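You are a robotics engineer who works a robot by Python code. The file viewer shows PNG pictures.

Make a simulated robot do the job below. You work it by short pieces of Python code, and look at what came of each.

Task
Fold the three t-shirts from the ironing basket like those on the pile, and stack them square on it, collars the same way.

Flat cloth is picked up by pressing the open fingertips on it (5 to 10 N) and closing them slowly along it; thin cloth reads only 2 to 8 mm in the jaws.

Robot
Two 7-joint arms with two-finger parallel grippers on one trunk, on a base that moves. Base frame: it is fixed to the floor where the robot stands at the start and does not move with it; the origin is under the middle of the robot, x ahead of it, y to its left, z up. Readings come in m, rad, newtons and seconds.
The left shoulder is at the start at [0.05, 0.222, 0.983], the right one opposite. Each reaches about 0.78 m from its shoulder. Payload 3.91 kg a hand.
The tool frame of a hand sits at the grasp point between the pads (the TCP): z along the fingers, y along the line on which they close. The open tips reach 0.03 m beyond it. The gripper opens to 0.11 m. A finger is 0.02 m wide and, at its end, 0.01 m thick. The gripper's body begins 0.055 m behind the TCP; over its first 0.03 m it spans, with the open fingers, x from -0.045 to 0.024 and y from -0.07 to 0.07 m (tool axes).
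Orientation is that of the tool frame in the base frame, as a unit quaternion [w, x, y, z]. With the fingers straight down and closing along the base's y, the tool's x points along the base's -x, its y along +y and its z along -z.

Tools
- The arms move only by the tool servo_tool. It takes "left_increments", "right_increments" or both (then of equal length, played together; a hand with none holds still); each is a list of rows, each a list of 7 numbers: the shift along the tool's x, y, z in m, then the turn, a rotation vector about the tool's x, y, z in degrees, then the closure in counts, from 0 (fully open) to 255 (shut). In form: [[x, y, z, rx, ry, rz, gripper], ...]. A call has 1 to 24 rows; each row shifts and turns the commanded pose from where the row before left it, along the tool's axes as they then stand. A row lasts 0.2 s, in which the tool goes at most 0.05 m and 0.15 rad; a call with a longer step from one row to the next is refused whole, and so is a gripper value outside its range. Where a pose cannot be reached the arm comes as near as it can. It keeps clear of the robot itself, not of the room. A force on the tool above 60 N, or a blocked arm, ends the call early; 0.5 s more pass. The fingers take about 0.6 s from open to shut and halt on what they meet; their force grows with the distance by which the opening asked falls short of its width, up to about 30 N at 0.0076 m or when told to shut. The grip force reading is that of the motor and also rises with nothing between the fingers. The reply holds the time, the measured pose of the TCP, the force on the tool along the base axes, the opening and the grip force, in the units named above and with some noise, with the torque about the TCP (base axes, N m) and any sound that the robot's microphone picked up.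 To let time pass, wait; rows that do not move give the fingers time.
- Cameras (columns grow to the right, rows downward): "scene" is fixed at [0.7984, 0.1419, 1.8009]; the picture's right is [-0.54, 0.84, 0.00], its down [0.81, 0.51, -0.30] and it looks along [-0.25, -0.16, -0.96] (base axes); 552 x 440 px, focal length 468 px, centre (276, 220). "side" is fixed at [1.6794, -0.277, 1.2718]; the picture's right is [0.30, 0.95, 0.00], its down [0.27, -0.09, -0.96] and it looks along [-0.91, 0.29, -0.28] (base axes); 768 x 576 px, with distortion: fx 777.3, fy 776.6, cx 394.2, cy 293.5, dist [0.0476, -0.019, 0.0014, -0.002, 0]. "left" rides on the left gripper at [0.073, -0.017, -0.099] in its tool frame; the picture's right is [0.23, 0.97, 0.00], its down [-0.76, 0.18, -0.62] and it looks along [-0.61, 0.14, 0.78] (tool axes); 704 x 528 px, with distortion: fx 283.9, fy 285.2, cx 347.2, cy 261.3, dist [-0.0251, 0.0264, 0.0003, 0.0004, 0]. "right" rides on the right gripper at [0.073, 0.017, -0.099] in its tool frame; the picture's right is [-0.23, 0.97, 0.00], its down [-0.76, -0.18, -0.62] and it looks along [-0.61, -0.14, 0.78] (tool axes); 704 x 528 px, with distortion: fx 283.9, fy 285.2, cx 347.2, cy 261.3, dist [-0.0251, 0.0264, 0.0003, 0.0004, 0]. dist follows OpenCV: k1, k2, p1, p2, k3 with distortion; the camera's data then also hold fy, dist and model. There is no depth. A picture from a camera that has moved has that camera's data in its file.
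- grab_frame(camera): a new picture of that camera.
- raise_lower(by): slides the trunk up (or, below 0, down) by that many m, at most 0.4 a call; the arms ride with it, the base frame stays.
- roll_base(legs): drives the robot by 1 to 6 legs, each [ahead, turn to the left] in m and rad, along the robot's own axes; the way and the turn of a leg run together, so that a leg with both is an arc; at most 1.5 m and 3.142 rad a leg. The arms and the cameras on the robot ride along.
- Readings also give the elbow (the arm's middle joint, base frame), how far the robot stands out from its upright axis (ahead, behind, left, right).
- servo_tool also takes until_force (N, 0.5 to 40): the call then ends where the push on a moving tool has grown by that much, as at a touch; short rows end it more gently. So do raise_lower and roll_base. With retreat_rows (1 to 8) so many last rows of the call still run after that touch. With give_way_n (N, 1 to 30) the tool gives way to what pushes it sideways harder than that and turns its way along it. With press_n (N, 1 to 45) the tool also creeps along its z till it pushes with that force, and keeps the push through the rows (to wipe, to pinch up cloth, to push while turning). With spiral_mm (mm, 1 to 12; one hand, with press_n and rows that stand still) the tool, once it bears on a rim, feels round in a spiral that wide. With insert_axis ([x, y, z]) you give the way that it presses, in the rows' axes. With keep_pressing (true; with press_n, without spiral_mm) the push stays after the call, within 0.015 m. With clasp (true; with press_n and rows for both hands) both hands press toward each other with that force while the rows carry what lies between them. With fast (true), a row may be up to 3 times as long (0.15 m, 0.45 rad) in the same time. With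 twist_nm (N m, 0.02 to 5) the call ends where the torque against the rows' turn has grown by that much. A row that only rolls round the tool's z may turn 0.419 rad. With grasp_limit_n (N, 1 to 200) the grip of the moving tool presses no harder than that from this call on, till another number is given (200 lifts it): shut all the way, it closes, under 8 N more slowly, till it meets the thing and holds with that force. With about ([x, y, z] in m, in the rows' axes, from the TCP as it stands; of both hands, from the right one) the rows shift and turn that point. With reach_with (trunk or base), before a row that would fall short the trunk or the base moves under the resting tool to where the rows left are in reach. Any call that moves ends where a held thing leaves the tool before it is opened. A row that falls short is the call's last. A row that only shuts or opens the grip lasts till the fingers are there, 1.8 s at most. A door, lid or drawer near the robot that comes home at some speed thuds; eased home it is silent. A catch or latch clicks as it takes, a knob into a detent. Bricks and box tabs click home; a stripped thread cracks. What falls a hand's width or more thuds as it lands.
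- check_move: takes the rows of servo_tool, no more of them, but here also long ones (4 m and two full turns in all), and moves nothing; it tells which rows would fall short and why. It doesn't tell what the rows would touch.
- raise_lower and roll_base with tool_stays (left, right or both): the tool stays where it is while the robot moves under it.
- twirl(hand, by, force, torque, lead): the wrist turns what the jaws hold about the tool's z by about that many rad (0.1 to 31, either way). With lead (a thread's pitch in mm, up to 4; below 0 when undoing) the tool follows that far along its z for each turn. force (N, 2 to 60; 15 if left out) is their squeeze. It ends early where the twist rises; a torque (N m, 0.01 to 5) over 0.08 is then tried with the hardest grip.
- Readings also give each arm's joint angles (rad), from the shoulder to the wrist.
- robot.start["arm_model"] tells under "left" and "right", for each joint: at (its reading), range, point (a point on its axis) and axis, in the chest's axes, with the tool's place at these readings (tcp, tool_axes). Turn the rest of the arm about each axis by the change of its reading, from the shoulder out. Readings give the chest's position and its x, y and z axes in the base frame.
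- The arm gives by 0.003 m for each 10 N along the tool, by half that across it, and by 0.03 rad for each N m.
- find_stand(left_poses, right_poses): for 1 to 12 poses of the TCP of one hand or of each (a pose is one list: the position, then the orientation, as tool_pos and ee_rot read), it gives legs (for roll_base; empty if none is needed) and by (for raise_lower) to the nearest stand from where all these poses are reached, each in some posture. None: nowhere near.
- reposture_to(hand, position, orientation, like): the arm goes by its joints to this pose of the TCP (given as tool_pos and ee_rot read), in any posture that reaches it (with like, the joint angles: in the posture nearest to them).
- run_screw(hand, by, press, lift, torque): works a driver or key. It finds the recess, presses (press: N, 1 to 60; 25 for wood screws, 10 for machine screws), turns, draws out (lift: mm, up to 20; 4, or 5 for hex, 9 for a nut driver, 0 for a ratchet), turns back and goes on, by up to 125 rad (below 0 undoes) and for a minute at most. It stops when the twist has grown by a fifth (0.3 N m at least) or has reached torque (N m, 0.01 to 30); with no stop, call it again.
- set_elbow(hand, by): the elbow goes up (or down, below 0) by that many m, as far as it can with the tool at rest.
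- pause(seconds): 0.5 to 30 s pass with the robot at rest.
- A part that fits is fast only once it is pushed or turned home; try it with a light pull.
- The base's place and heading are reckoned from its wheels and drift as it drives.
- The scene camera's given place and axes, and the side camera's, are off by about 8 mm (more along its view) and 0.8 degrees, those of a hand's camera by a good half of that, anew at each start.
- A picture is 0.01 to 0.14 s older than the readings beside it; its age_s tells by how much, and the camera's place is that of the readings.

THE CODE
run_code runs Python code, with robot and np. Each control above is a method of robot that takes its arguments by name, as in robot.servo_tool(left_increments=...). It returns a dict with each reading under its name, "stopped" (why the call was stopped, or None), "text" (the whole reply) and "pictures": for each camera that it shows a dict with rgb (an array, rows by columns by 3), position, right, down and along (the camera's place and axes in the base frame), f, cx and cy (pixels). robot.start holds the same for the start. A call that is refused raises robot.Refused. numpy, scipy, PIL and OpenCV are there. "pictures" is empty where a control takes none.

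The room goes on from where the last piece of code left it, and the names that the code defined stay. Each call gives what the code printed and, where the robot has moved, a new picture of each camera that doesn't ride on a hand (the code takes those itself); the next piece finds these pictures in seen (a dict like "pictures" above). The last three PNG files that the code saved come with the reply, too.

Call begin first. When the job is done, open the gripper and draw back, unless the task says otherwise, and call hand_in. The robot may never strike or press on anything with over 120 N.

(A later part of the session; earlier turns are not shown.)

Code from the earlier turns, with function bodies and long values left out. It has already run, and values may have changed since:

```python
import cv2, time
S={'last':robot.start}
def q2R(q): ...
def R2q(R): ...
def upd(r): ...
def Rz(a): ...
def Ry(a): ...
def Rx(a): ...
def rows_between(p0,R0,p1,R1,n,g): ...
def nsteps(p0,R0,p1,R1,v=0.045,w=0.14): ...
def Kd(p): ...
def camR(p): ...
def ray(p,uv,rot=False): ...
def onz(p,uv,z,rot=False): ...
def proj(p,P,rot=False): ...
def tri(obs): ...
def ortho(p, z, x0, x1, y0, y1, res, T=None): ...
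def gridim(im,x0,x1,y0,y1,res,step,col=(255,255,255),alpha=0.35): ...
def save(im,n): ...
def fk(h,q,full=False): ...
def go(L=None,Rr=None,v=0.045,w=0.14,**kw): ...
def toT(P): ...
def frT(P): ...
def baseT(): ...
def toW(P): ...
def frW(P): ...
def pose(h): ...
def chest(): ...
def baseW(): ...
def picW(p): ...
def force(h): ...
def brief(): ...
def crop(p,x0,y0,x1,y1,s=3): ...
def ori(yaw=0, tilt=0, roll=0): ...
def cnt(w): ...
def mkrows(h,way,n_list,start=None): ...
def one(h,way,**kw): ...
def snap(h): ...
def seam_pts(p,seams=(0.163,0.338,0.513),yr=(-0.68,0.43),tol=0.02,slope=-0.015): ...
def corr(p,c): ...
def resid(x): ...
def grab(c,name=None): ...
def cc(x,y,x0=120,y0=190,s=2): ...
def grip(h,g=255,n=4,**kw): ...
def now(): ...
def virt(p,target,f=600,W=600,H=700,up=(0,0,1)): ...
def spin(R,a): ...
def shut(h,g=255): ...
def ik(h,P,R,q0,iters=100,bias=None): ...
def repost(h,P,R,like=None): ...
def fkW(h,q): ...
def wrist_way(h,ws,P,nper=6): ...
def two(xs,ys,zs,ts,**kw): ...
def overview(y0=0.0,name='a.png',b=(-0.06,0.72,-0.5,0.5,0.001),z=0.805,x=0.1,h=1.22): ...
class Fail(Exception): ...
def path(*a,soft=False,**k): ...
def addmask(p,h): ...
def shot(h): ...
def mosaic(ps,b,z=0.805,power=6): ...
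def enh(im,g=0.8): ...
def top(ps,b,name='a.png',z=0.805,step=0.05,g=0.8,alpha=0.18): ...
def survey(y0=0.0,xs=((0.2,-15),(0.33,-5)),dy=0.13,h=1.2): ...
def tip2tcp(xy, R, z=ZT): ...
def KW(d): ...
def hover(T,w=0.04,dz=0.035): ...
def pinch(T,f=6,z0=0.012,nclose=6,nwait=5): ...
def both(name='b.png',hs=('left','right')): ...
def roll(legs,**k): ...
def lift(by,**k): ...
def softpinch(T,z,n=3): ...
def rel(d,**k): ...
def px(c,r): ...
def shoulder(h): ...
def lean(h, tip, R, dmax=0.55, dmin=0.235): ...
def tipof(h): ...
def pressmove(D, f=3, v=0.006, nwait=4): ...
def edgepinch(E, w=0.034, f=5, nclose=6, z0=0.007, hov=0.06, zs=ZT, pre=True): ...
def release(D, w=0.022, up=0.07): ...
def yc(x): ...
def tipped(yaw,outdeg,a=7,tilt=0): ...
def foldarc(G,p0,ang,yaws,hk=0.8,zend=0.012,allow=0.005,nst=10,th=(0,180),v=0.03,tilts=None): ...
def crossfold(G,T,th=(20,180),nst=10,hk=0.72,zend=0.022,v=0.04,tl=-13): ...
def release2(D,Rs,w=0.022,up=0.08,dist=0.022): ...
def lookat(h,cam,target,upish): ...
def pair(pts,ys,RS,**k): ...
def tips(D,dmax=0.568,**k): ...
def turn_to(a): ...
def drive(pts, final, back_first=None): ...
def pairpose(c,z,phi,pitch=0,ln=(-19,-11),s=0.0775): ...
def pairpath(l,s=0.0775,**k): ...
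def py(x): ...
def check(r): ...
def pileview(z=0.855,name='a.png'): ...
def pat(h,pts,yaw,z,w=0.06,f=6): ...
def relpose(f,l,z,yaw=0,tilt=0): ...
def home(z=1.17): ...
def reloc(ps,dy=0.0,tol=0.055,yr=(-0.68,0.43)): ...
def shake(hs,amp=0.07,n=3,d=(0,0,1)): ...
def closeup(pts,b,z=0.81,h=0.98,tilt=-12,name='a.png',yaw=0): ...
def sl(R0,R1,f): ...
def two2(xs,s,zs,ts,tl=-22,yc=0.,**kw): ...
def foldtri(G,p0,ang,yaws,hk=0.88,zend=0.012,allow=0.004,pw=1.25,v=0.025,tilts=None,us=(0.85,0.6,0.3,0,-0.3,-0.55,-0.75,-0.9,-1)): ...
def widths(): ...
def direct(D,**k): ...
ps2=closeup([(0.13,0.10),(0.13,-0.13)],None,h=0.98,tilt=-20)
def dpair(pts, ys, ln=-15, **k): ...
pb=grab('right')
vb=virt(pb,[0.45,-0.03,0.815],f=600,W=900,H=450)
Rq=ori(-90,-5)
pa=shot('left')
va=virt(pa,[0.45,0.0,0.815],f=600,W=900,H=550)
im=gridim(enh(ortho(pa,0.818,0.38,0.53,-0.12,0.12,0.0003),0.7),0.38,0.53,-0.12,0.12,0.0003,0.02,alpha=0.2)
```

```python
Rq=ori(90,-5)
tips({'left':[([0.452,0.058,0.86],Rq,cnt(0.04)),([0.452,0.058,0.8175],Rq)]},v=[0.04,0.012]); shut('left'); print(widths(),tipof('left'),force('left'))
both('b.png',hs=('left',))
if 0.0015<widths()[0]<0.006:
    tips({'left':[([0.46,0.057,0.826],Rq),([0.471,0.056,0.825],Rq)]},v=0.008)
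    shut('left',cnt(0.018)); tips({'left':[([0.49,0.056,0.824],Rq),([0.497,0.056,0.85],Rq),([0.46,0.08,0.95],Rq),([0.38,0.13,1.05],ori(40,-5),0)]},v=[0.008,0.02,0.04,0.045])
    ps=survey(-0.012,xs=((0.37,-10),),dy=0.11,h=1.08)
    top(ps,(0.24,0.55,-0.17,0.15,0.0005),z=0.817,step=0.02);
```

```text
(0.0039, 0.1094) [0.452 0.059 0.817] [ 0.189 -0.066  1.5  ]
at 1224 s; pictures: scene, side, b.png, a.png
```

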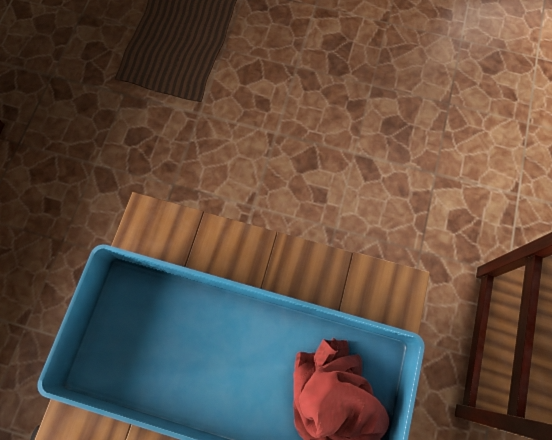

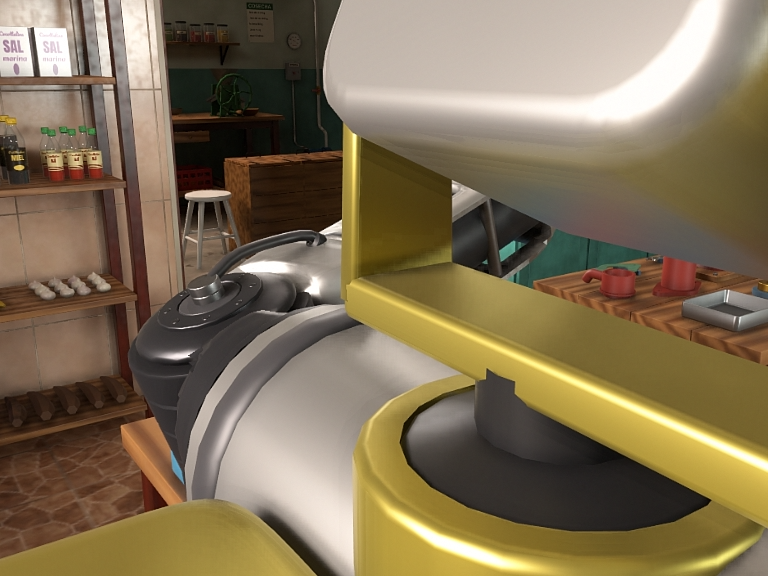

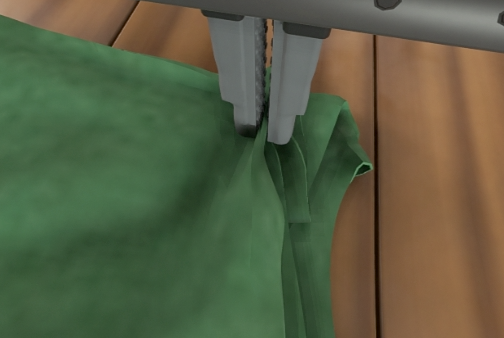

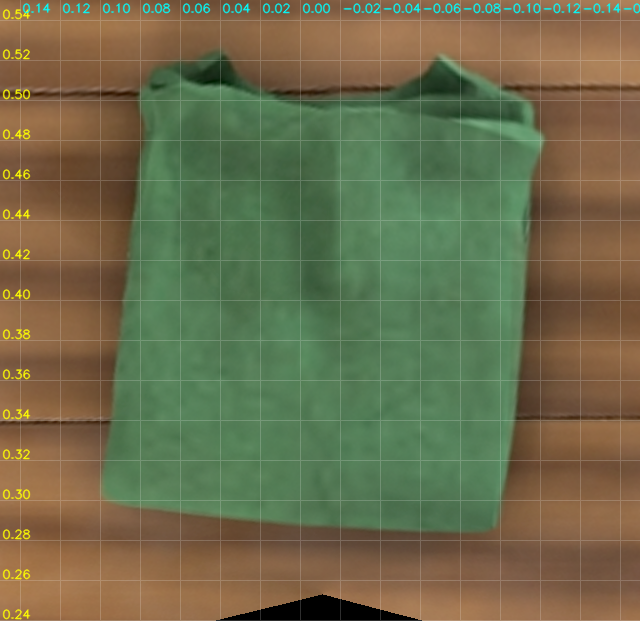

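```python
direct({'left':[([0.33,0.09,0.92],ori(70,-15),255),([0.318,0.078,0.84],ori(90,-15)),([0.318,0.078,0.814],ori(90,-15))],
        'right':[([0.32,-0.10,0.92],ori(-70,-15),255),([0.303,-0.08,0.84],ori(-90,-15)),([0.303,-0.08,0.814],ori(-90,-15))]},v=[0.045,0.04,0.012],w=0.145)
pressmove({'left':(-0.108,-0.002),'right':(-0.093,-0.003)},f=4,v=0.006); brief()
rel({'left':[0,0.01,0.08],'right':[0,-0.01,0.08]},v=0.03)
path(L=[([0.28,0.13,1.05],ori(45,-10),0)],Rr=[([0.28,-0.13,1.05],ori(-45,-10),0)],w=0.145)
ps=survey(0.0,xs=((0.27,-10),),dy=0.11,h=1.08)
top(ps,(0.15,0.47,-0.16,0.16,0.0005),z=0.817,step=0.02);
```

```text
L [0.208 0.084 0.838] z [ 0.   -0.26 -0.97] y [-1. -0. -0.] F [1.1 0.4 4.8] w 0.0001 gf 23.6 q [ 1.62  0.69 -1.96  2.06 -1.66  0.98 -0.2 ]
  R [ 0.212 -0.088  0.837] z [ 0.01  0.26 -0.96] y [1.   0.   0.01] F [ 1.6 -0.   5.7] w 0.0 gf 23.1 q [ 1.65  0.68 -2.    2.05 -1.64  0.95 -0.22]
  t 1231.9 base [-0.149 -0.002  0.324] chest z 1.1134
at 1237 s; pictures: scene, side, a.png
```

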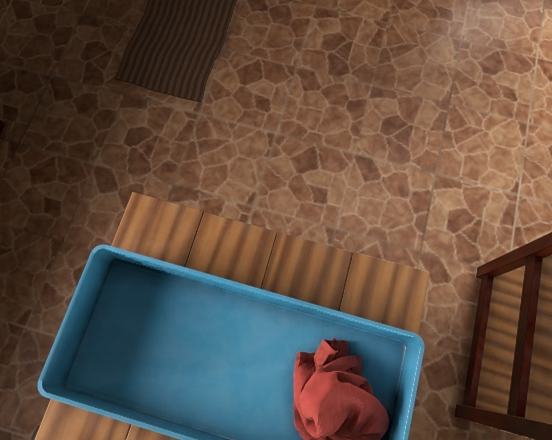

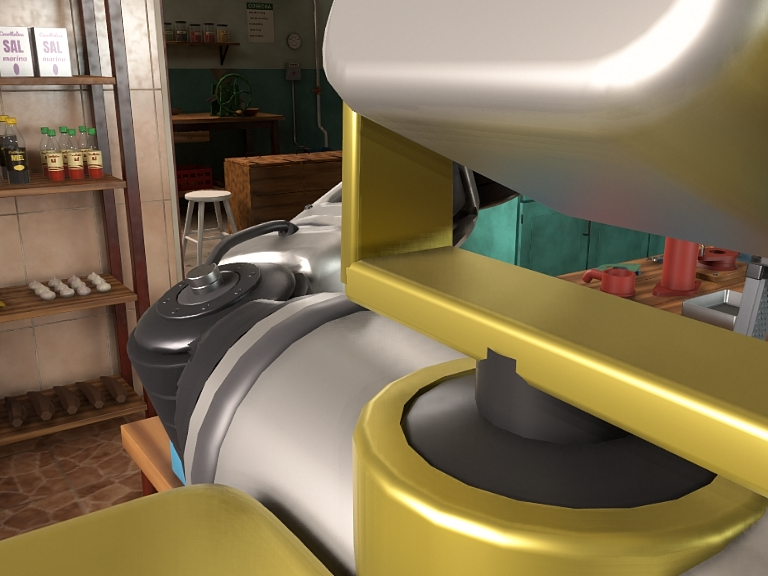

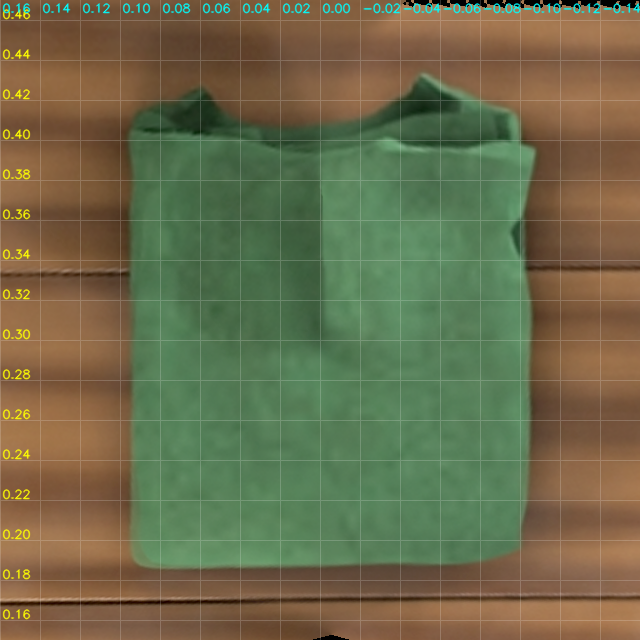

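```python
path(L=[([0.25,0.25,1.05],ori(20,0),0)])
pat('right',[(0.201,-0.018),(0.20,0.012)],0,0.828,w=0.055)
def pat2(xs,ys,z=0.828,w=0.05,f=6):
    for x in xs:
        direct({'left':[([x,ys[0],z+0.025],ori(90,-15),cnt(w)),([x,ys[0],z-0.012],ori(90,-15))],'right':[([x,ys[1],z+0.025],ori(-90,-15),cnt(w)),([x,ys[1],z-0.012],ori(-90,-15))]},v=[0.045,0.015],w=0.145)
        path(L=[(None,)],Rr=[(None,)],n=[6],press_n=f); print(tipof('left'),tipof('right'))
        rel({h:[0,0,z+0.025-tipof(h)[2]] for h in ('left','right')},v=0.03)
direct({'left':[([0.25,0.16,0.95],ori(80,-15))],'right':[([0.25,-0.10,0.93],ori(-80,-15))]},w=0.145)
pat2([0.265,0.30],(0.079,-0.089))
path(L=[([0.30,0.13,1.05],ori(45,-10),0)],Rr=[([0.30,-0.13,1.05],ori(-45,-10),0)],w=0.145)
ps=survey(0.0,xs=((0.29,-10),),dy=0.11,h=1.08)
top(ps,(0.15,0.47,-0.16,0.16,0.0005),z=0.815,step=0.02);
```

```text
[ 0.2   -0.016  0.812] [ 0.  -0.9  3. ]
[0.2   0.015 0.81 ] [ 1.2 -0.2  3. ]
[0.265 0.076 0.811] [ 0.265 -0.087  0.809]
[0.299 0.078 0.81 ] [ 0.301 -0.084  0.809]
at 1262 s; pictures: scene, side, a.png
```

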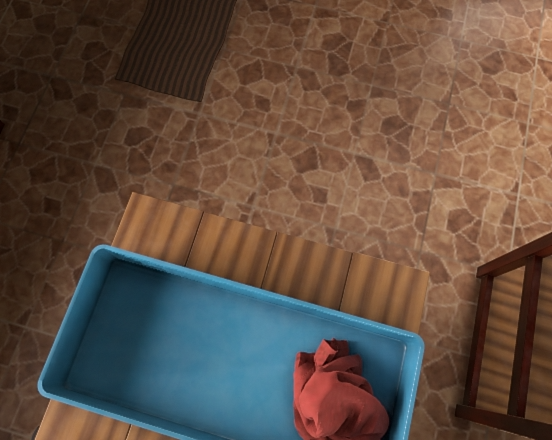

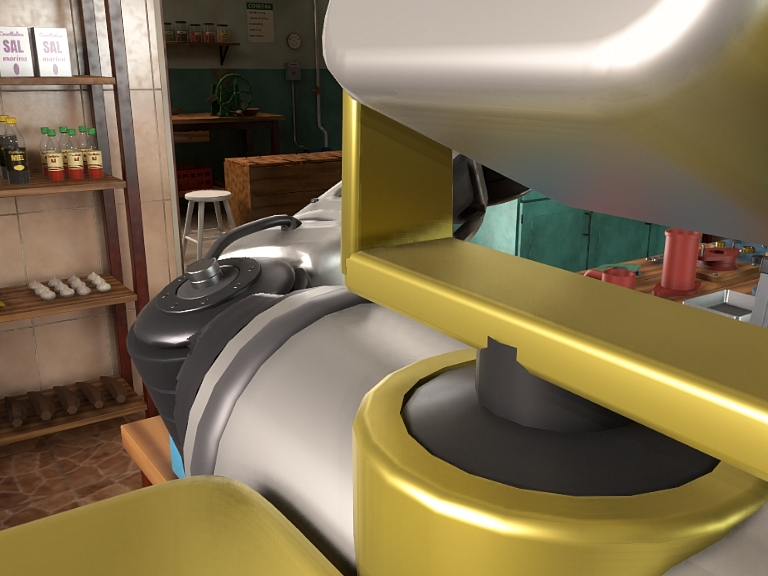

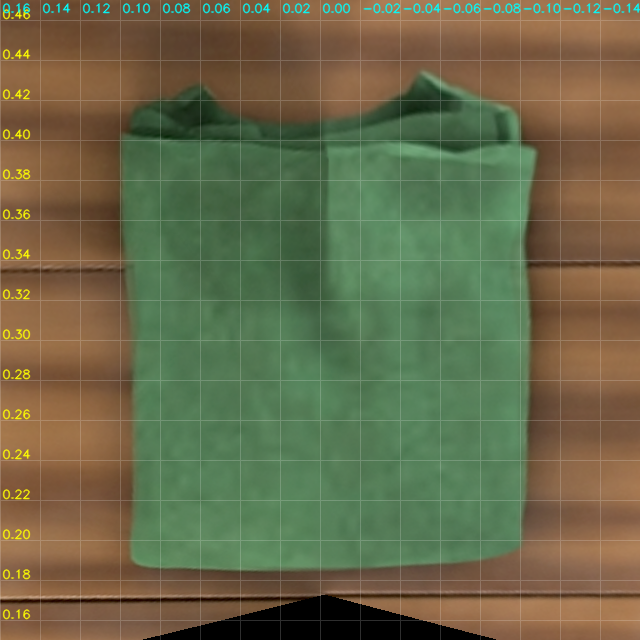

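```python
RS={'left':tipped(90,0,10,-15),'right':tipped(-90,0,10,-15)}
direct({'left':[([0.38,0.10,0.92],ori(80,-15),cnt(0.054)),([0.399,0.0735,0.85],RS['left'])],'right':[([0.38,-0.11,0.92],ori(-80,-15),cnt(0.054)),([0.398,-0.0815,0.85],RS['right'])]},w=0.145)
edgepinch({'left':((0.373,0.0735),0,RS['left']),'right':((0.371,-0.0815),0,RS['right'])},w=0.054,f=7,z0=0.014,nclose=8,pre=False)
pairpath([((0.365,-0.004),0.84,0,-8,(-15,-15))],v=0.012); brief()
ps=[grab(h) for h in ('left','right')]
save(np.hstack([cv2.resize(enh(p['rgb'][::-1,::-1][250:528,220:480],0.6),None,fx=2,fy=2,interpolation=cv2.INTER_CUBIC) for p in ps]),'a.png')
```

```text
left tip [0.373 0.07  0.81 ] w 0.0087 gf 25.5 F [ 1.6 -1.1  7.2]
right tip [ 0.372 -0.079  0.807] w 0.0077 gf 9.3 F [1.7 0.6 7.1]
  L [0.369 0.082 0.865] z [-0.14 -0.26 -0.96] y [-0.99 -0.    0.15] F [-0.6 -0.6  0. ] w 0.0076 gf 23.1 q [ 1.54  0.37 -1.79  1.15 -1.21  1.28 -0.86]
  R [ 0.367 -0.089  0.866] z [-0.14  0.25 -0.96] y [ 0.99  0.01 -0.14] F [ 0.1  0.8 -0.4] w 0.007 gf 8.2 q [ 1.55  0.4  -1.81  1.18 -1.2   1.27 -0.86]
  t 1271.2 base [-0.149 -0.002  0.324] chest z 1.1234
at 1271 s; pictures: scene, side, a.png
```

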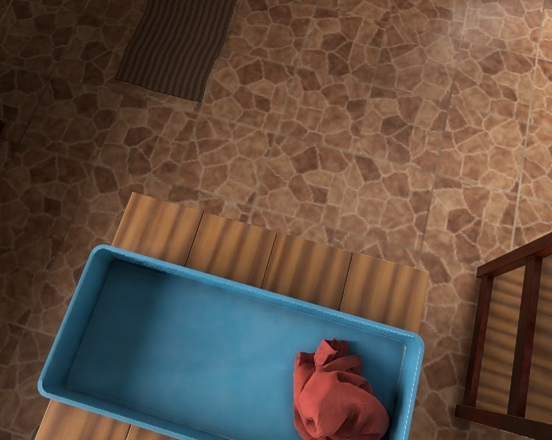

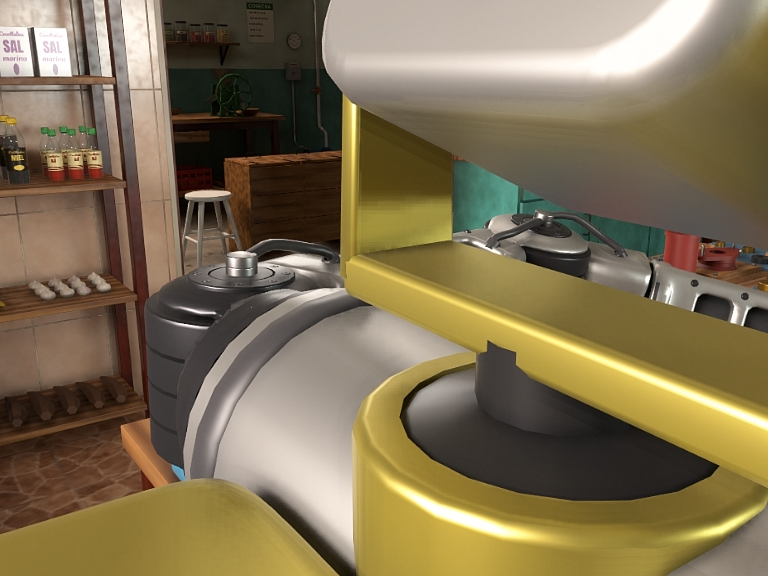

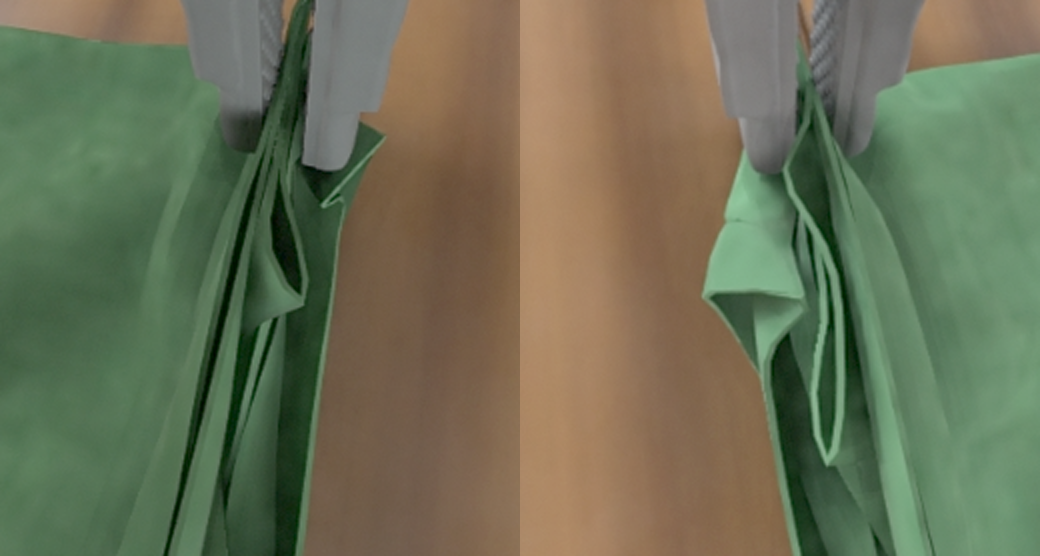

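```python
pairpath([((0.33,-0.004),0.90,0,-8,(-15,-15)),((0.27,-0.004),0.98,0,-4,(-15,-15)),((0.25,-0.004),1.06,0,0,(-15,-15))],v=0.025); brief()
ps=[grab(h) for h in ('left','right')]
save(np.hstack([cv2.resize(enh(p['rgb'][::-1,::-1][250:528,220:480],0.6),None,fx=2,fy=2,interpolation=cv2.INTER_CUBIC) for p in ps]),'a.png')
```

```text
L [0.248 0.082 1.089] z [ 0.   -0.26 -0.97] y [-1.  0. -0.] F [-0.3 -0.9 -0.4] w 0.0076 gf 23.3 q [ 2.02  0.65 -1.63  1.81 -1.08  1.45 -0.4 ]
  R [ 0.252 -0.088  1.088] z [-0.    0.26 -0.96] y [ 1.   -0.   -0.01] F [ 0.   0.9 -0.6] w 0.0069 gf 8.0 q [ 2.02  0.67 -1.64  1.8  -1.07  1.45 -0.41]
  t 1274.9 base [-0.149 -0.002  0.324] chest z 1.123
at 1275 s; pictures: scene, side, a.png
```

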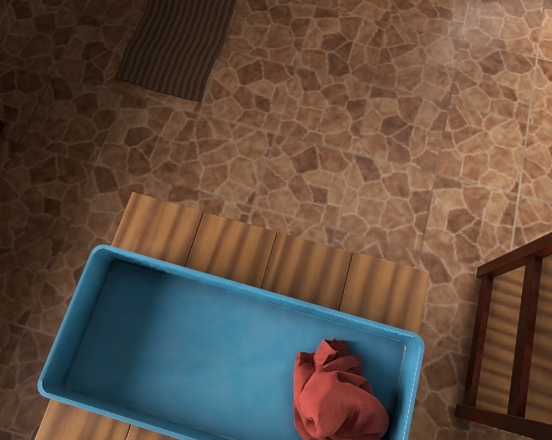

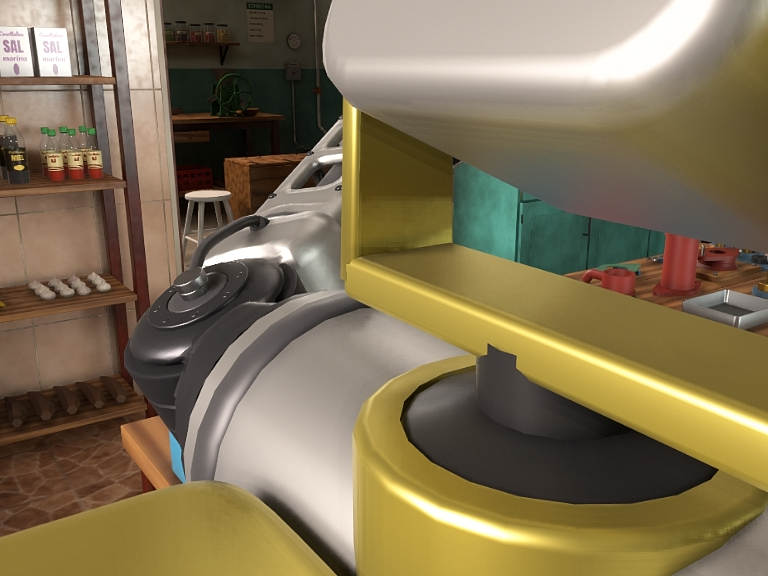

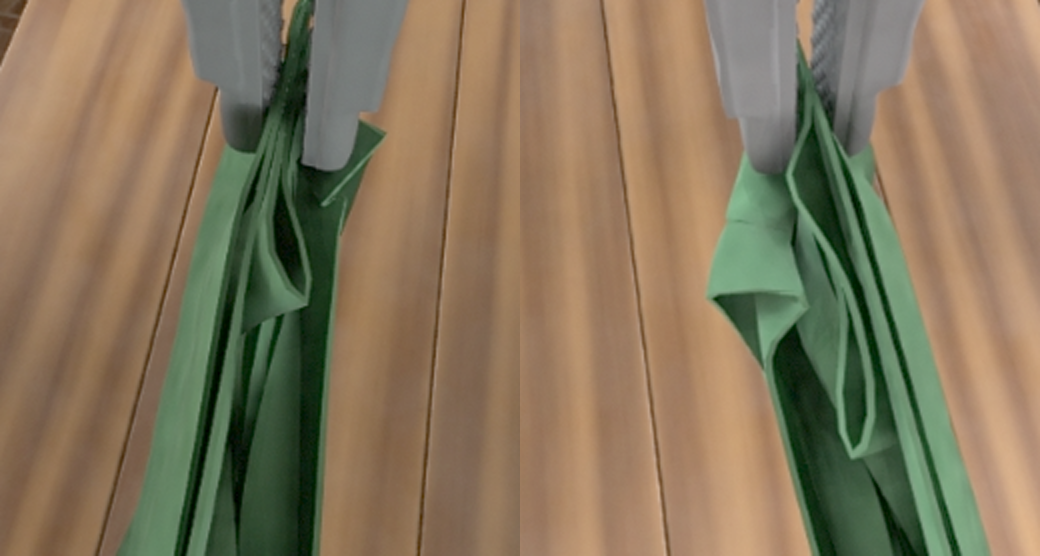

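```python
pairpath([((0.25,-0.004),1.12,0,0,(-15,-15))],v=0.025)
p=shot('right'); print(S['last']['stands out'],S['last']['left_elbow'],S['last']['right_elbow'])
b=(-0.05,0.75,-0.85,-0.2,0.001)
save(np.hstack([gridim(enh(ortho(p,0.80,*b)),*b,0.05,alpha=.2),gridim(enh(ortho(p,0.855,*b)),*b,0.05,alpha=.2)]),'a.png')
```

```text
[0.46, 0.293, 0.435, 0.441] [1.1025, -0.125, 1.2522] [1.8185, 0.1185, 1.2553]
at 1277 s; pictures: scene, side, a.png
```

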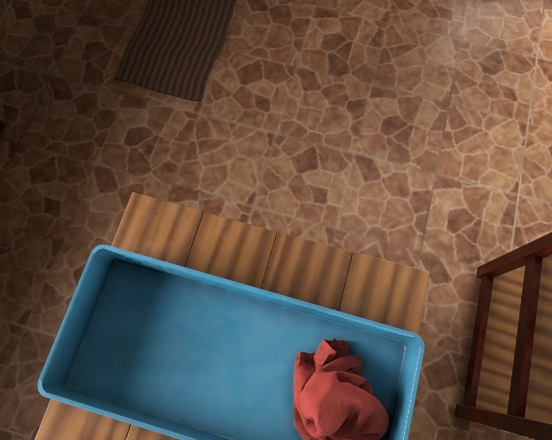

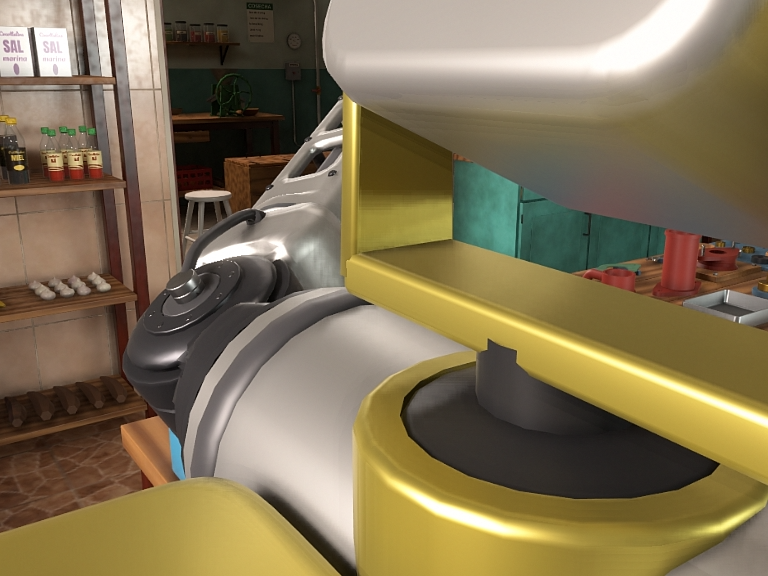

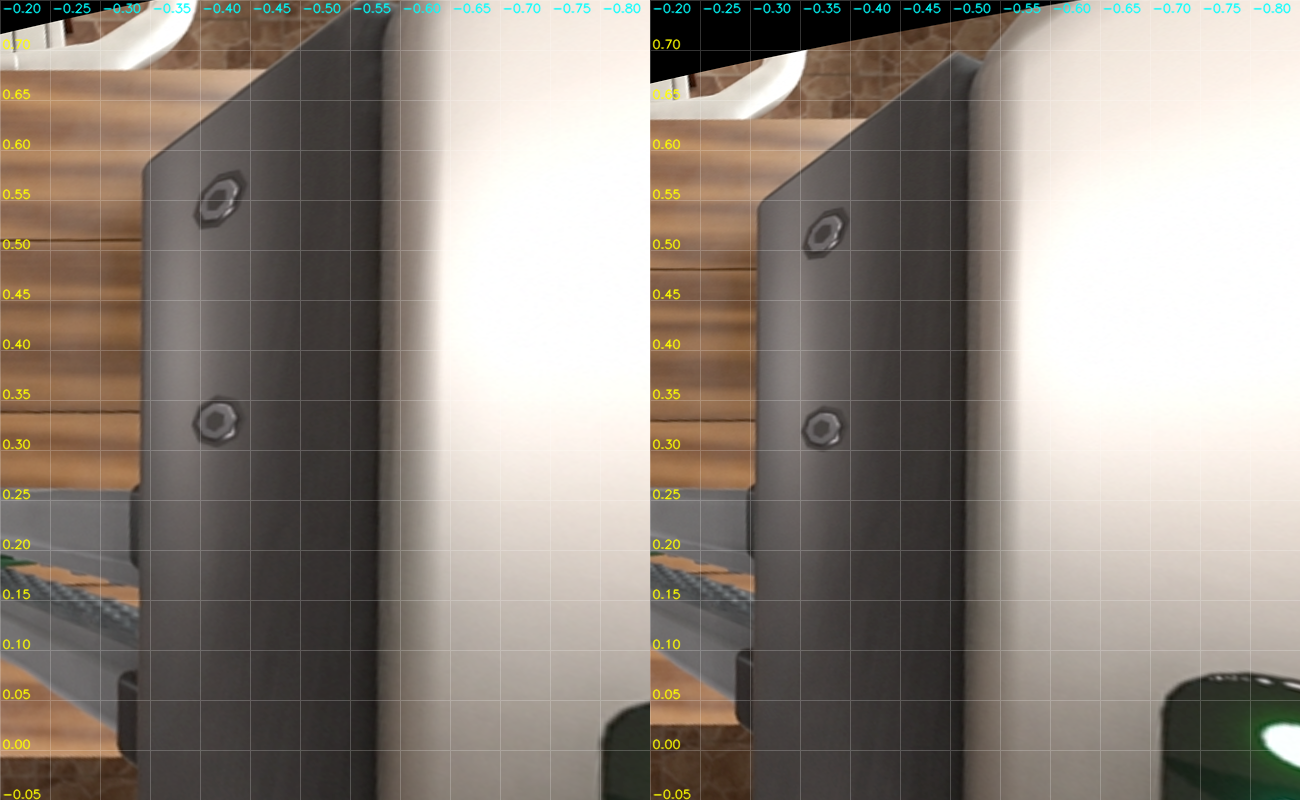

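```python
b=(0.2,0.75,-0.85,-0.3,0.001)
save(np.hstack([gridim(enh(ortho(pb,0.80,*b)),*b,0.05,alpha=.2),gridim(enh(ortho(ps2[1],0.80,*b)),*b,0.05,alpha=.2)]),'b.png')
drive([(-0.37,-1.0)],0,back_first=0.22); print(widths())
p=shot('left'); q=shot('right')
b=(-0.3,0.5,-1.3,-0.5,0.0015)
save(np.hstack([gridim(enh(ortho(x,0.80,*b)),*b,0.1,alpha=.2) for x in (p,q)]),'a.png')
```

```text
base [-0.362 -0.999  1.47 ]
(0.0078, 0.0068)
at 1292 s; pictures: scene, side, b.png, a.png
```

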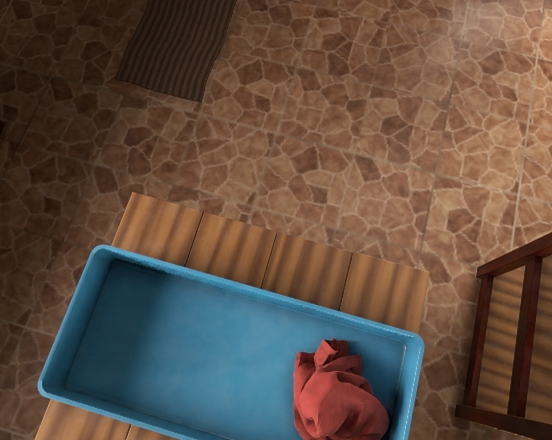

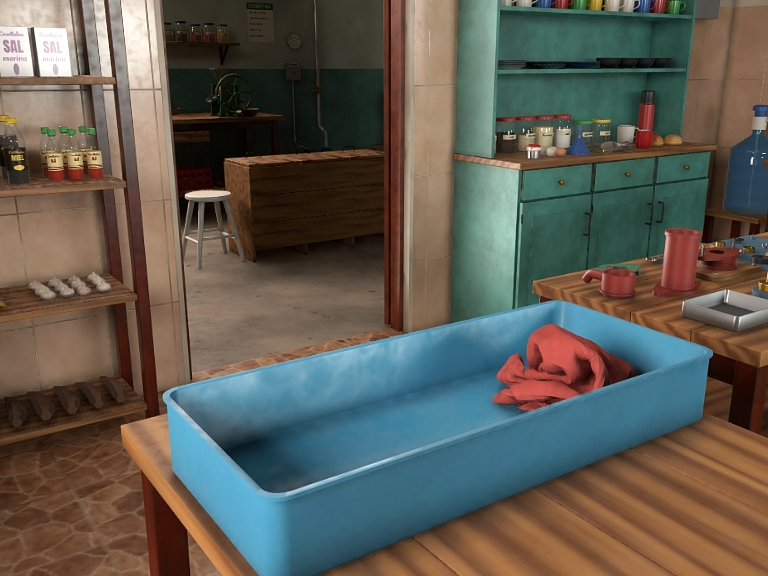

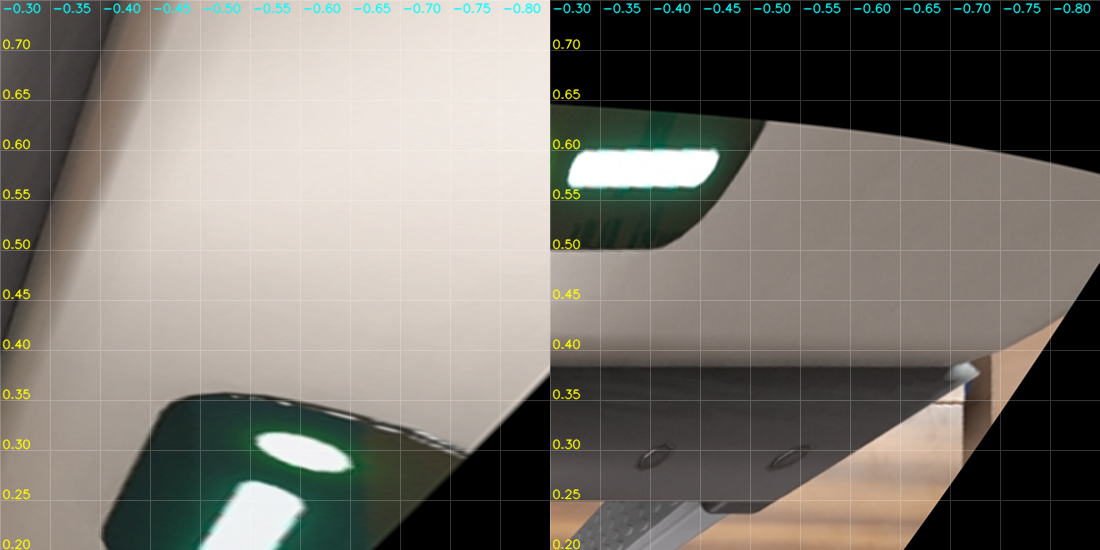

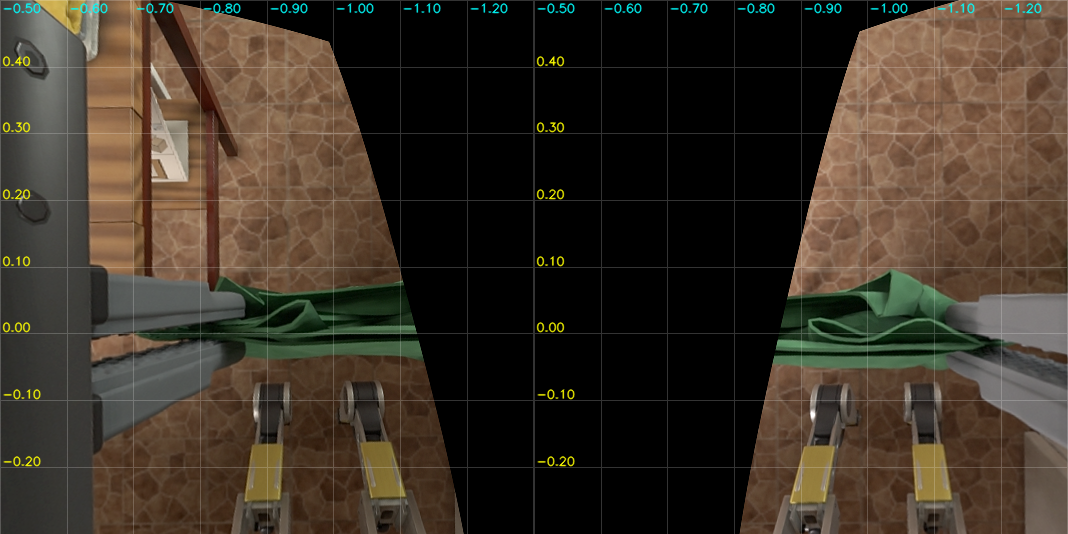

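```python
drive([(0.61,-1.035)],97); print(widths())
a=tipof('left');b=tipof('right'); c=(a+b)/2; print(a,b,c, S['last']['chest position'])
x,y,hd=baseW()
pairpath([((0.62,-0.60),1.12,120,0,(-15,-15)),((0.66,-0.57),1.11,150,0,(-17,-13)),((0.70,-0.56),1.10,178,0,(-19,-11))],dry=True)
```

```text
base [ 0.621 -1.038 97.68 ]
(0.0077, 0.0067)
[ 0.493 -0.647  1.119] [ 0.647 -0.628  1.121] [ 0.57  -0.638  1.12 ] [2.2706, 0.8138, 1.1243]
every row is in reach
at 1301 s; pictures: scene, side
```

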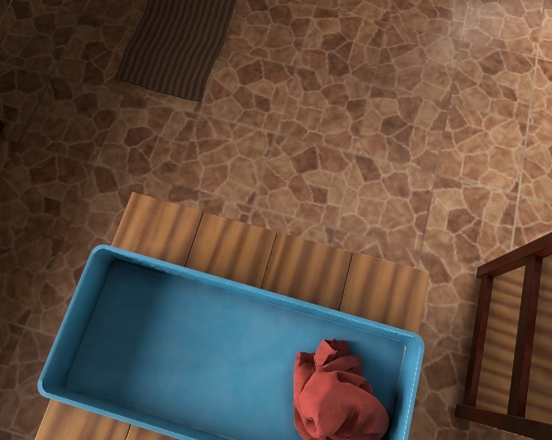

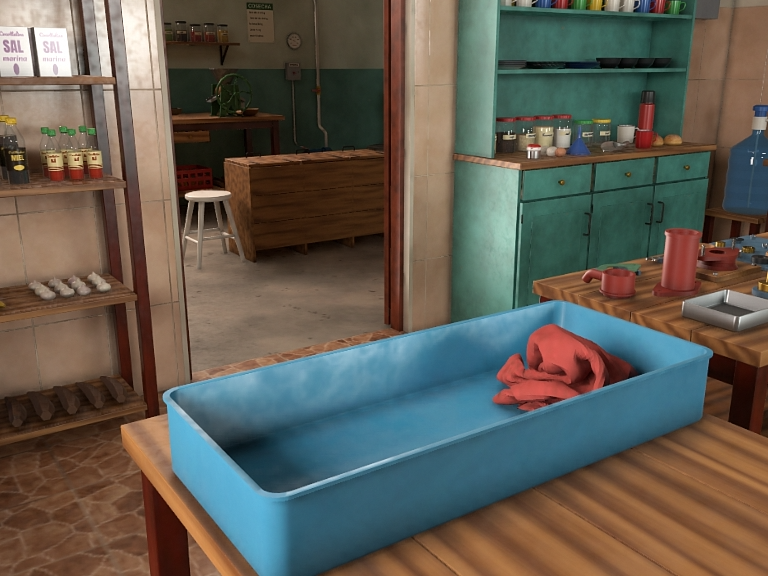

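```python
roll([[0.035,0.015]]); print(baseW())
pairpath([((0.62,-0.59),1.12,120,0,(-15,-15)),((0.66,-0.56),1.11,150,0,(-17,-13)),((0.70,-0.55),1.10,178,0,(-19,-11))],v=0.03,w=0.1); upd(robot.pause(seconds=0.5)); brief()
pl=shot('left');pr=shot('right')
b=(0.34,0.74,-0.75,-0.35,0.0007)
save(np.hstack([gridim(enh(ortho(x,0.855,*b)),*b,0.02,alpha=.15) for x in (pr,pl)]),'a.png')
```

```text
[ 0.616 -1.005 98.367]
  L [ 0.696 -0.637  1.129] z [ 0.01  0.32 -0.95] y [ 1.   -0.03  0.  ] F [-0.8  0.4  0.6] w 0.0072 gf 21.3 q [ 2.43 -0.14 -1.77  1.49 -1.    1.31  1.35]
  R [ 0.704 -0.468  1.132] z [-0.01 -0.19 -0.98] y [-1.    0.03  0.  ] F [-0.5 -0.3 -0.2] w 0.0067 gf 7.1 q [ 2.02  0.36 -1.75  0.94 -1.08  1.94 -2.34]
  t 1307.2 base [ 0.616 -1.005 98.367] chest z 1.1245
at 1308 s; pictures: scene, side, a.png
```

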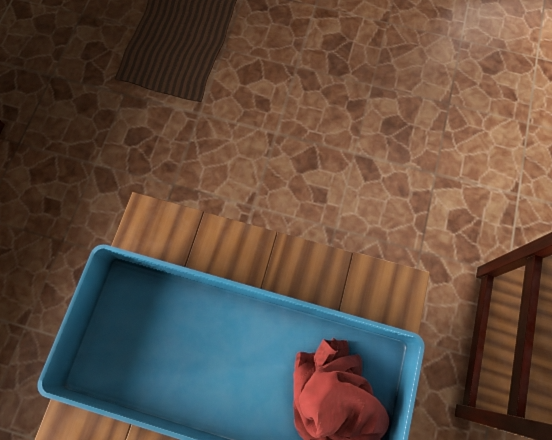

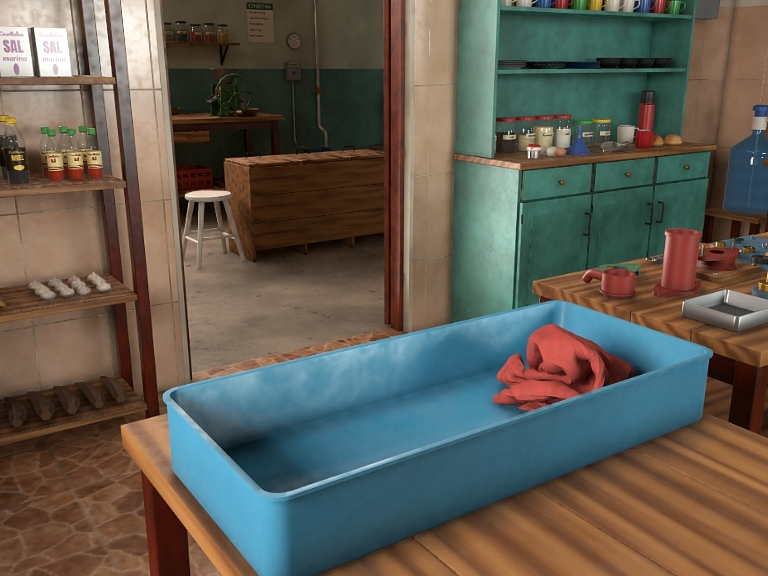

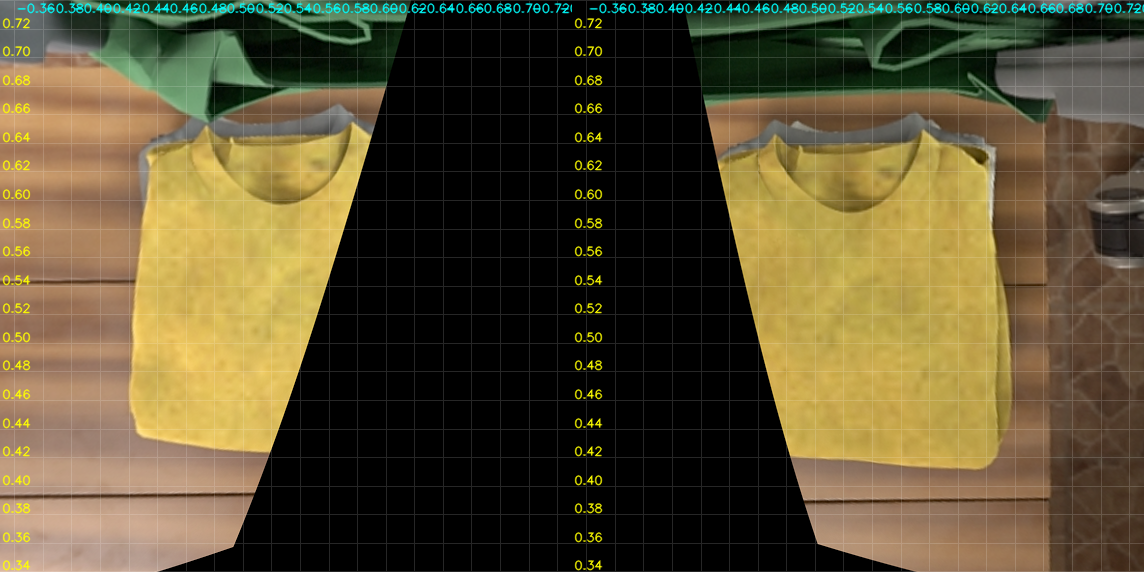

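```python
zt=0.857
def pyy(x): return -0.547+0.04*(x-0.53)
L1=[((0.56,-0.552),zt+0.25,178,20,(-21,-9)),((0.425,pyy(0.425)),zt+0.24,177,38,(-23,-6))]
L2=[((0.425,pyy(0.425)),zt+0.195,177,38,(-23,-6)),((0.468,pyy(0.47)),zt+0.173,179,38,(-21,-8)),((0.537,pyy(0.54)),zt+0.123,181,36,(-18,-11)),((0.587,pyy(0.59)),zt+0.063,182,33,(-15,-14)),((0.608,pyy(0.61)),zt+0.026,182,30,(-14,-15))]
pairpath(L1+L2,dry=True)
```

```text
every row is in reach
at 1308 s; pictures: scene, side
```

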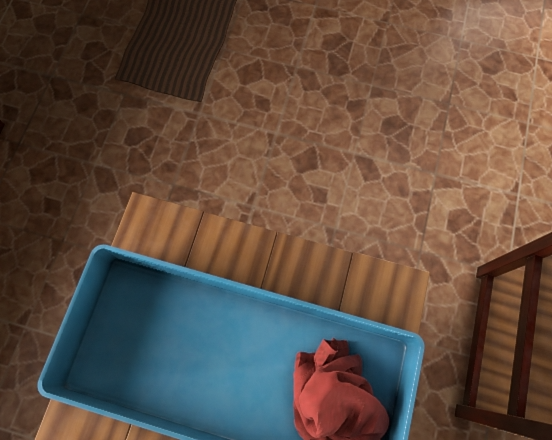

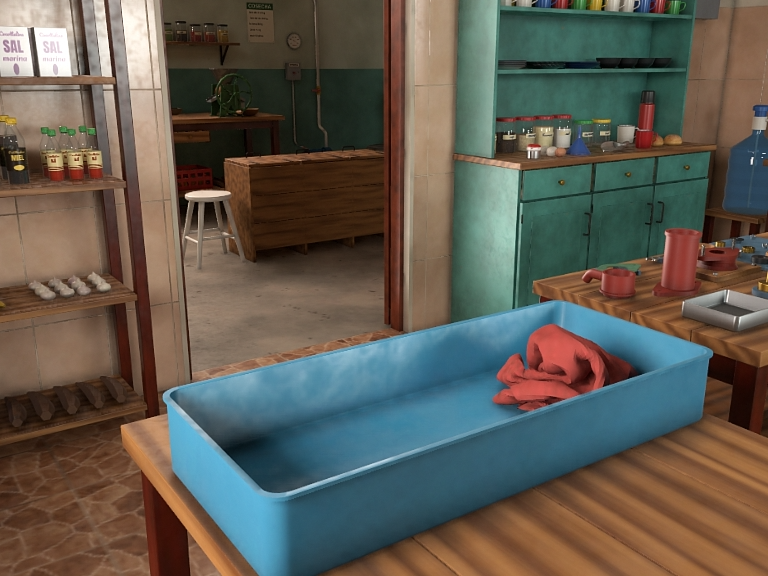

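```python
pairpath(L1,v=0.025,w=0.08); upd(robot.pause(seconds=1.0))
pairpath(L2[:1],v=0.012); brief()
pl=shot('left');pr=shot('right')
b=(0.34,0.74,-0.75,-0.35,0.0007)
save(np.hstack([gridim(enh(ortho(x,0.857,*b)),*b,0.02,alpha=.15) for x in (pr,pl)]),'a.png')
```

```text
L [ 0.438 -0.643  1.073] z [-0.55  0.42 -0.72] y [ 0.79 -0.04 -0.62] F [ 0.5  0.  -0.6] w 0.0071 gf 20.9 q [ 2.55  0.21 -2.15  2.14 -1.38  1.45  1.25]
  R [ 0.448 -0.471  1.075] z [-0.62 -0.07 -0.78] y [-0.79  0.04  0.62] F [ 0.3 -0.6 -0.2] w 0.0067 gf 7.0 q [ 1.75  0.09 -1.53  0.92 -1.02  1.21 -2.19]
  t 1313.5 base [ 0.616 -1.005 98.367] chest z 1.1248
at 1314 s; pictures: scene, side, a.png
```

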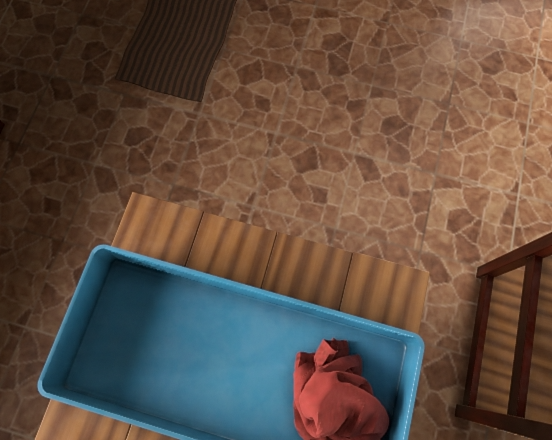

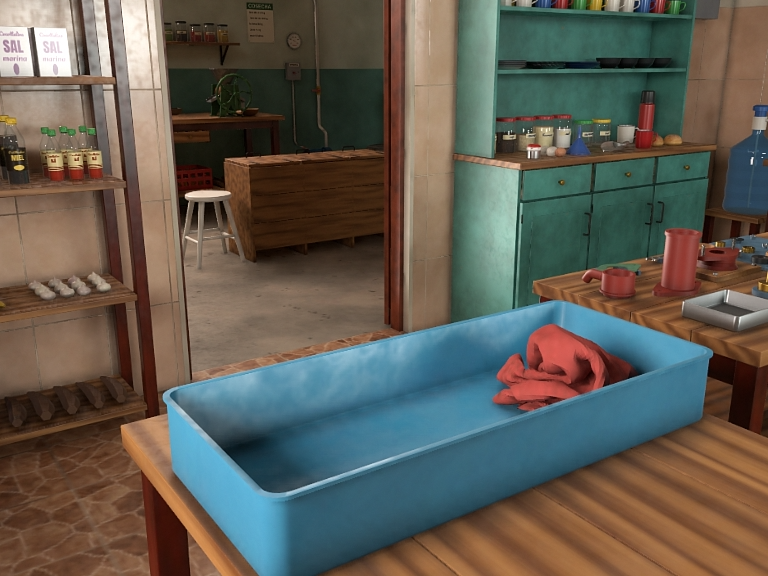

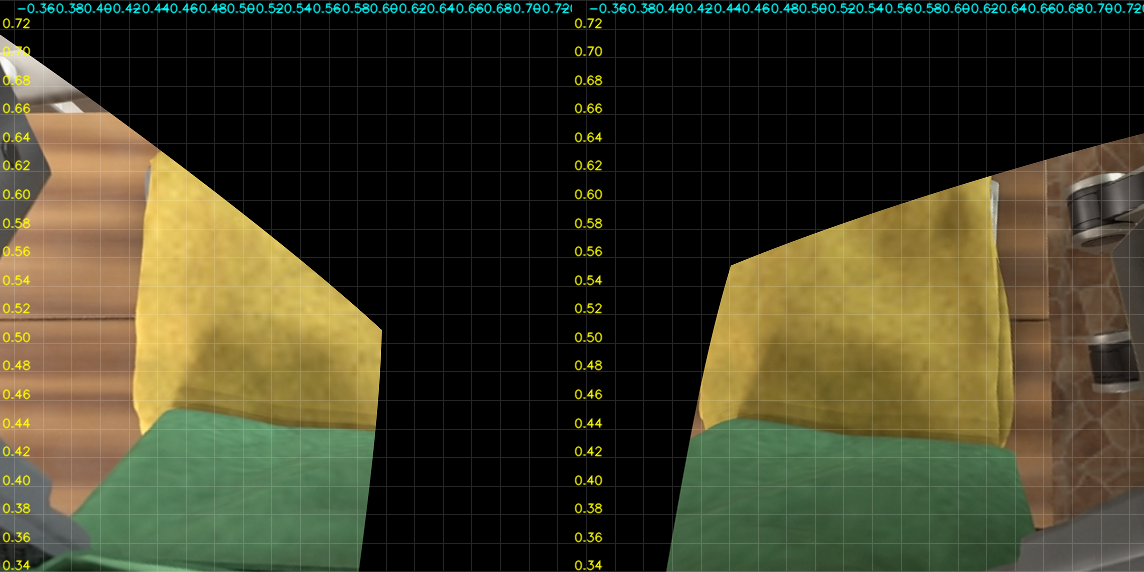

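```python
dy=0.009
L2=[((0.425,pyy(0.425)+dy*0.5),zt+0.21,179,38,(-23,-6)),((0.423,pyy(0.425)+dy),zt+0.21,181,38,(-23,-6)),((0.423,pyy(0.425)+dy),zt+0.195,181,38,(-23,-6))]
L3=[((0.466,pyy(0.47)+dy*0.8),zt+0.173,181,38,(-21,-8)),((0.536,pyy(0.54)+dy*0.5),zt+0.123,182,36,(-18,-11)),((0.586,pyy(0.59)+dy*0.2),zt+0.063,182,33,(-15,-14)),((0.607,pyy(0.61)),zt+0.026,182,30,(-14,-15))]
pairpath(L2+L3,dry=True)
pairpath(L2,v=0.008,w=0.03); upd(robot.pause(seconds=0.5))
pl=shot('left');pr=shot('right')
b=(0.34,0.60,-0.72,-0.38,0.0006)
save(np.hstack([gridim(enh(ortho(x,0.857,*b)),*b,0.02,alpha=.15) for x in (pr,pl)]),'a.png')
```

```text
every row is in reach
at 1316 s; pictures: scene, side, a.png
```

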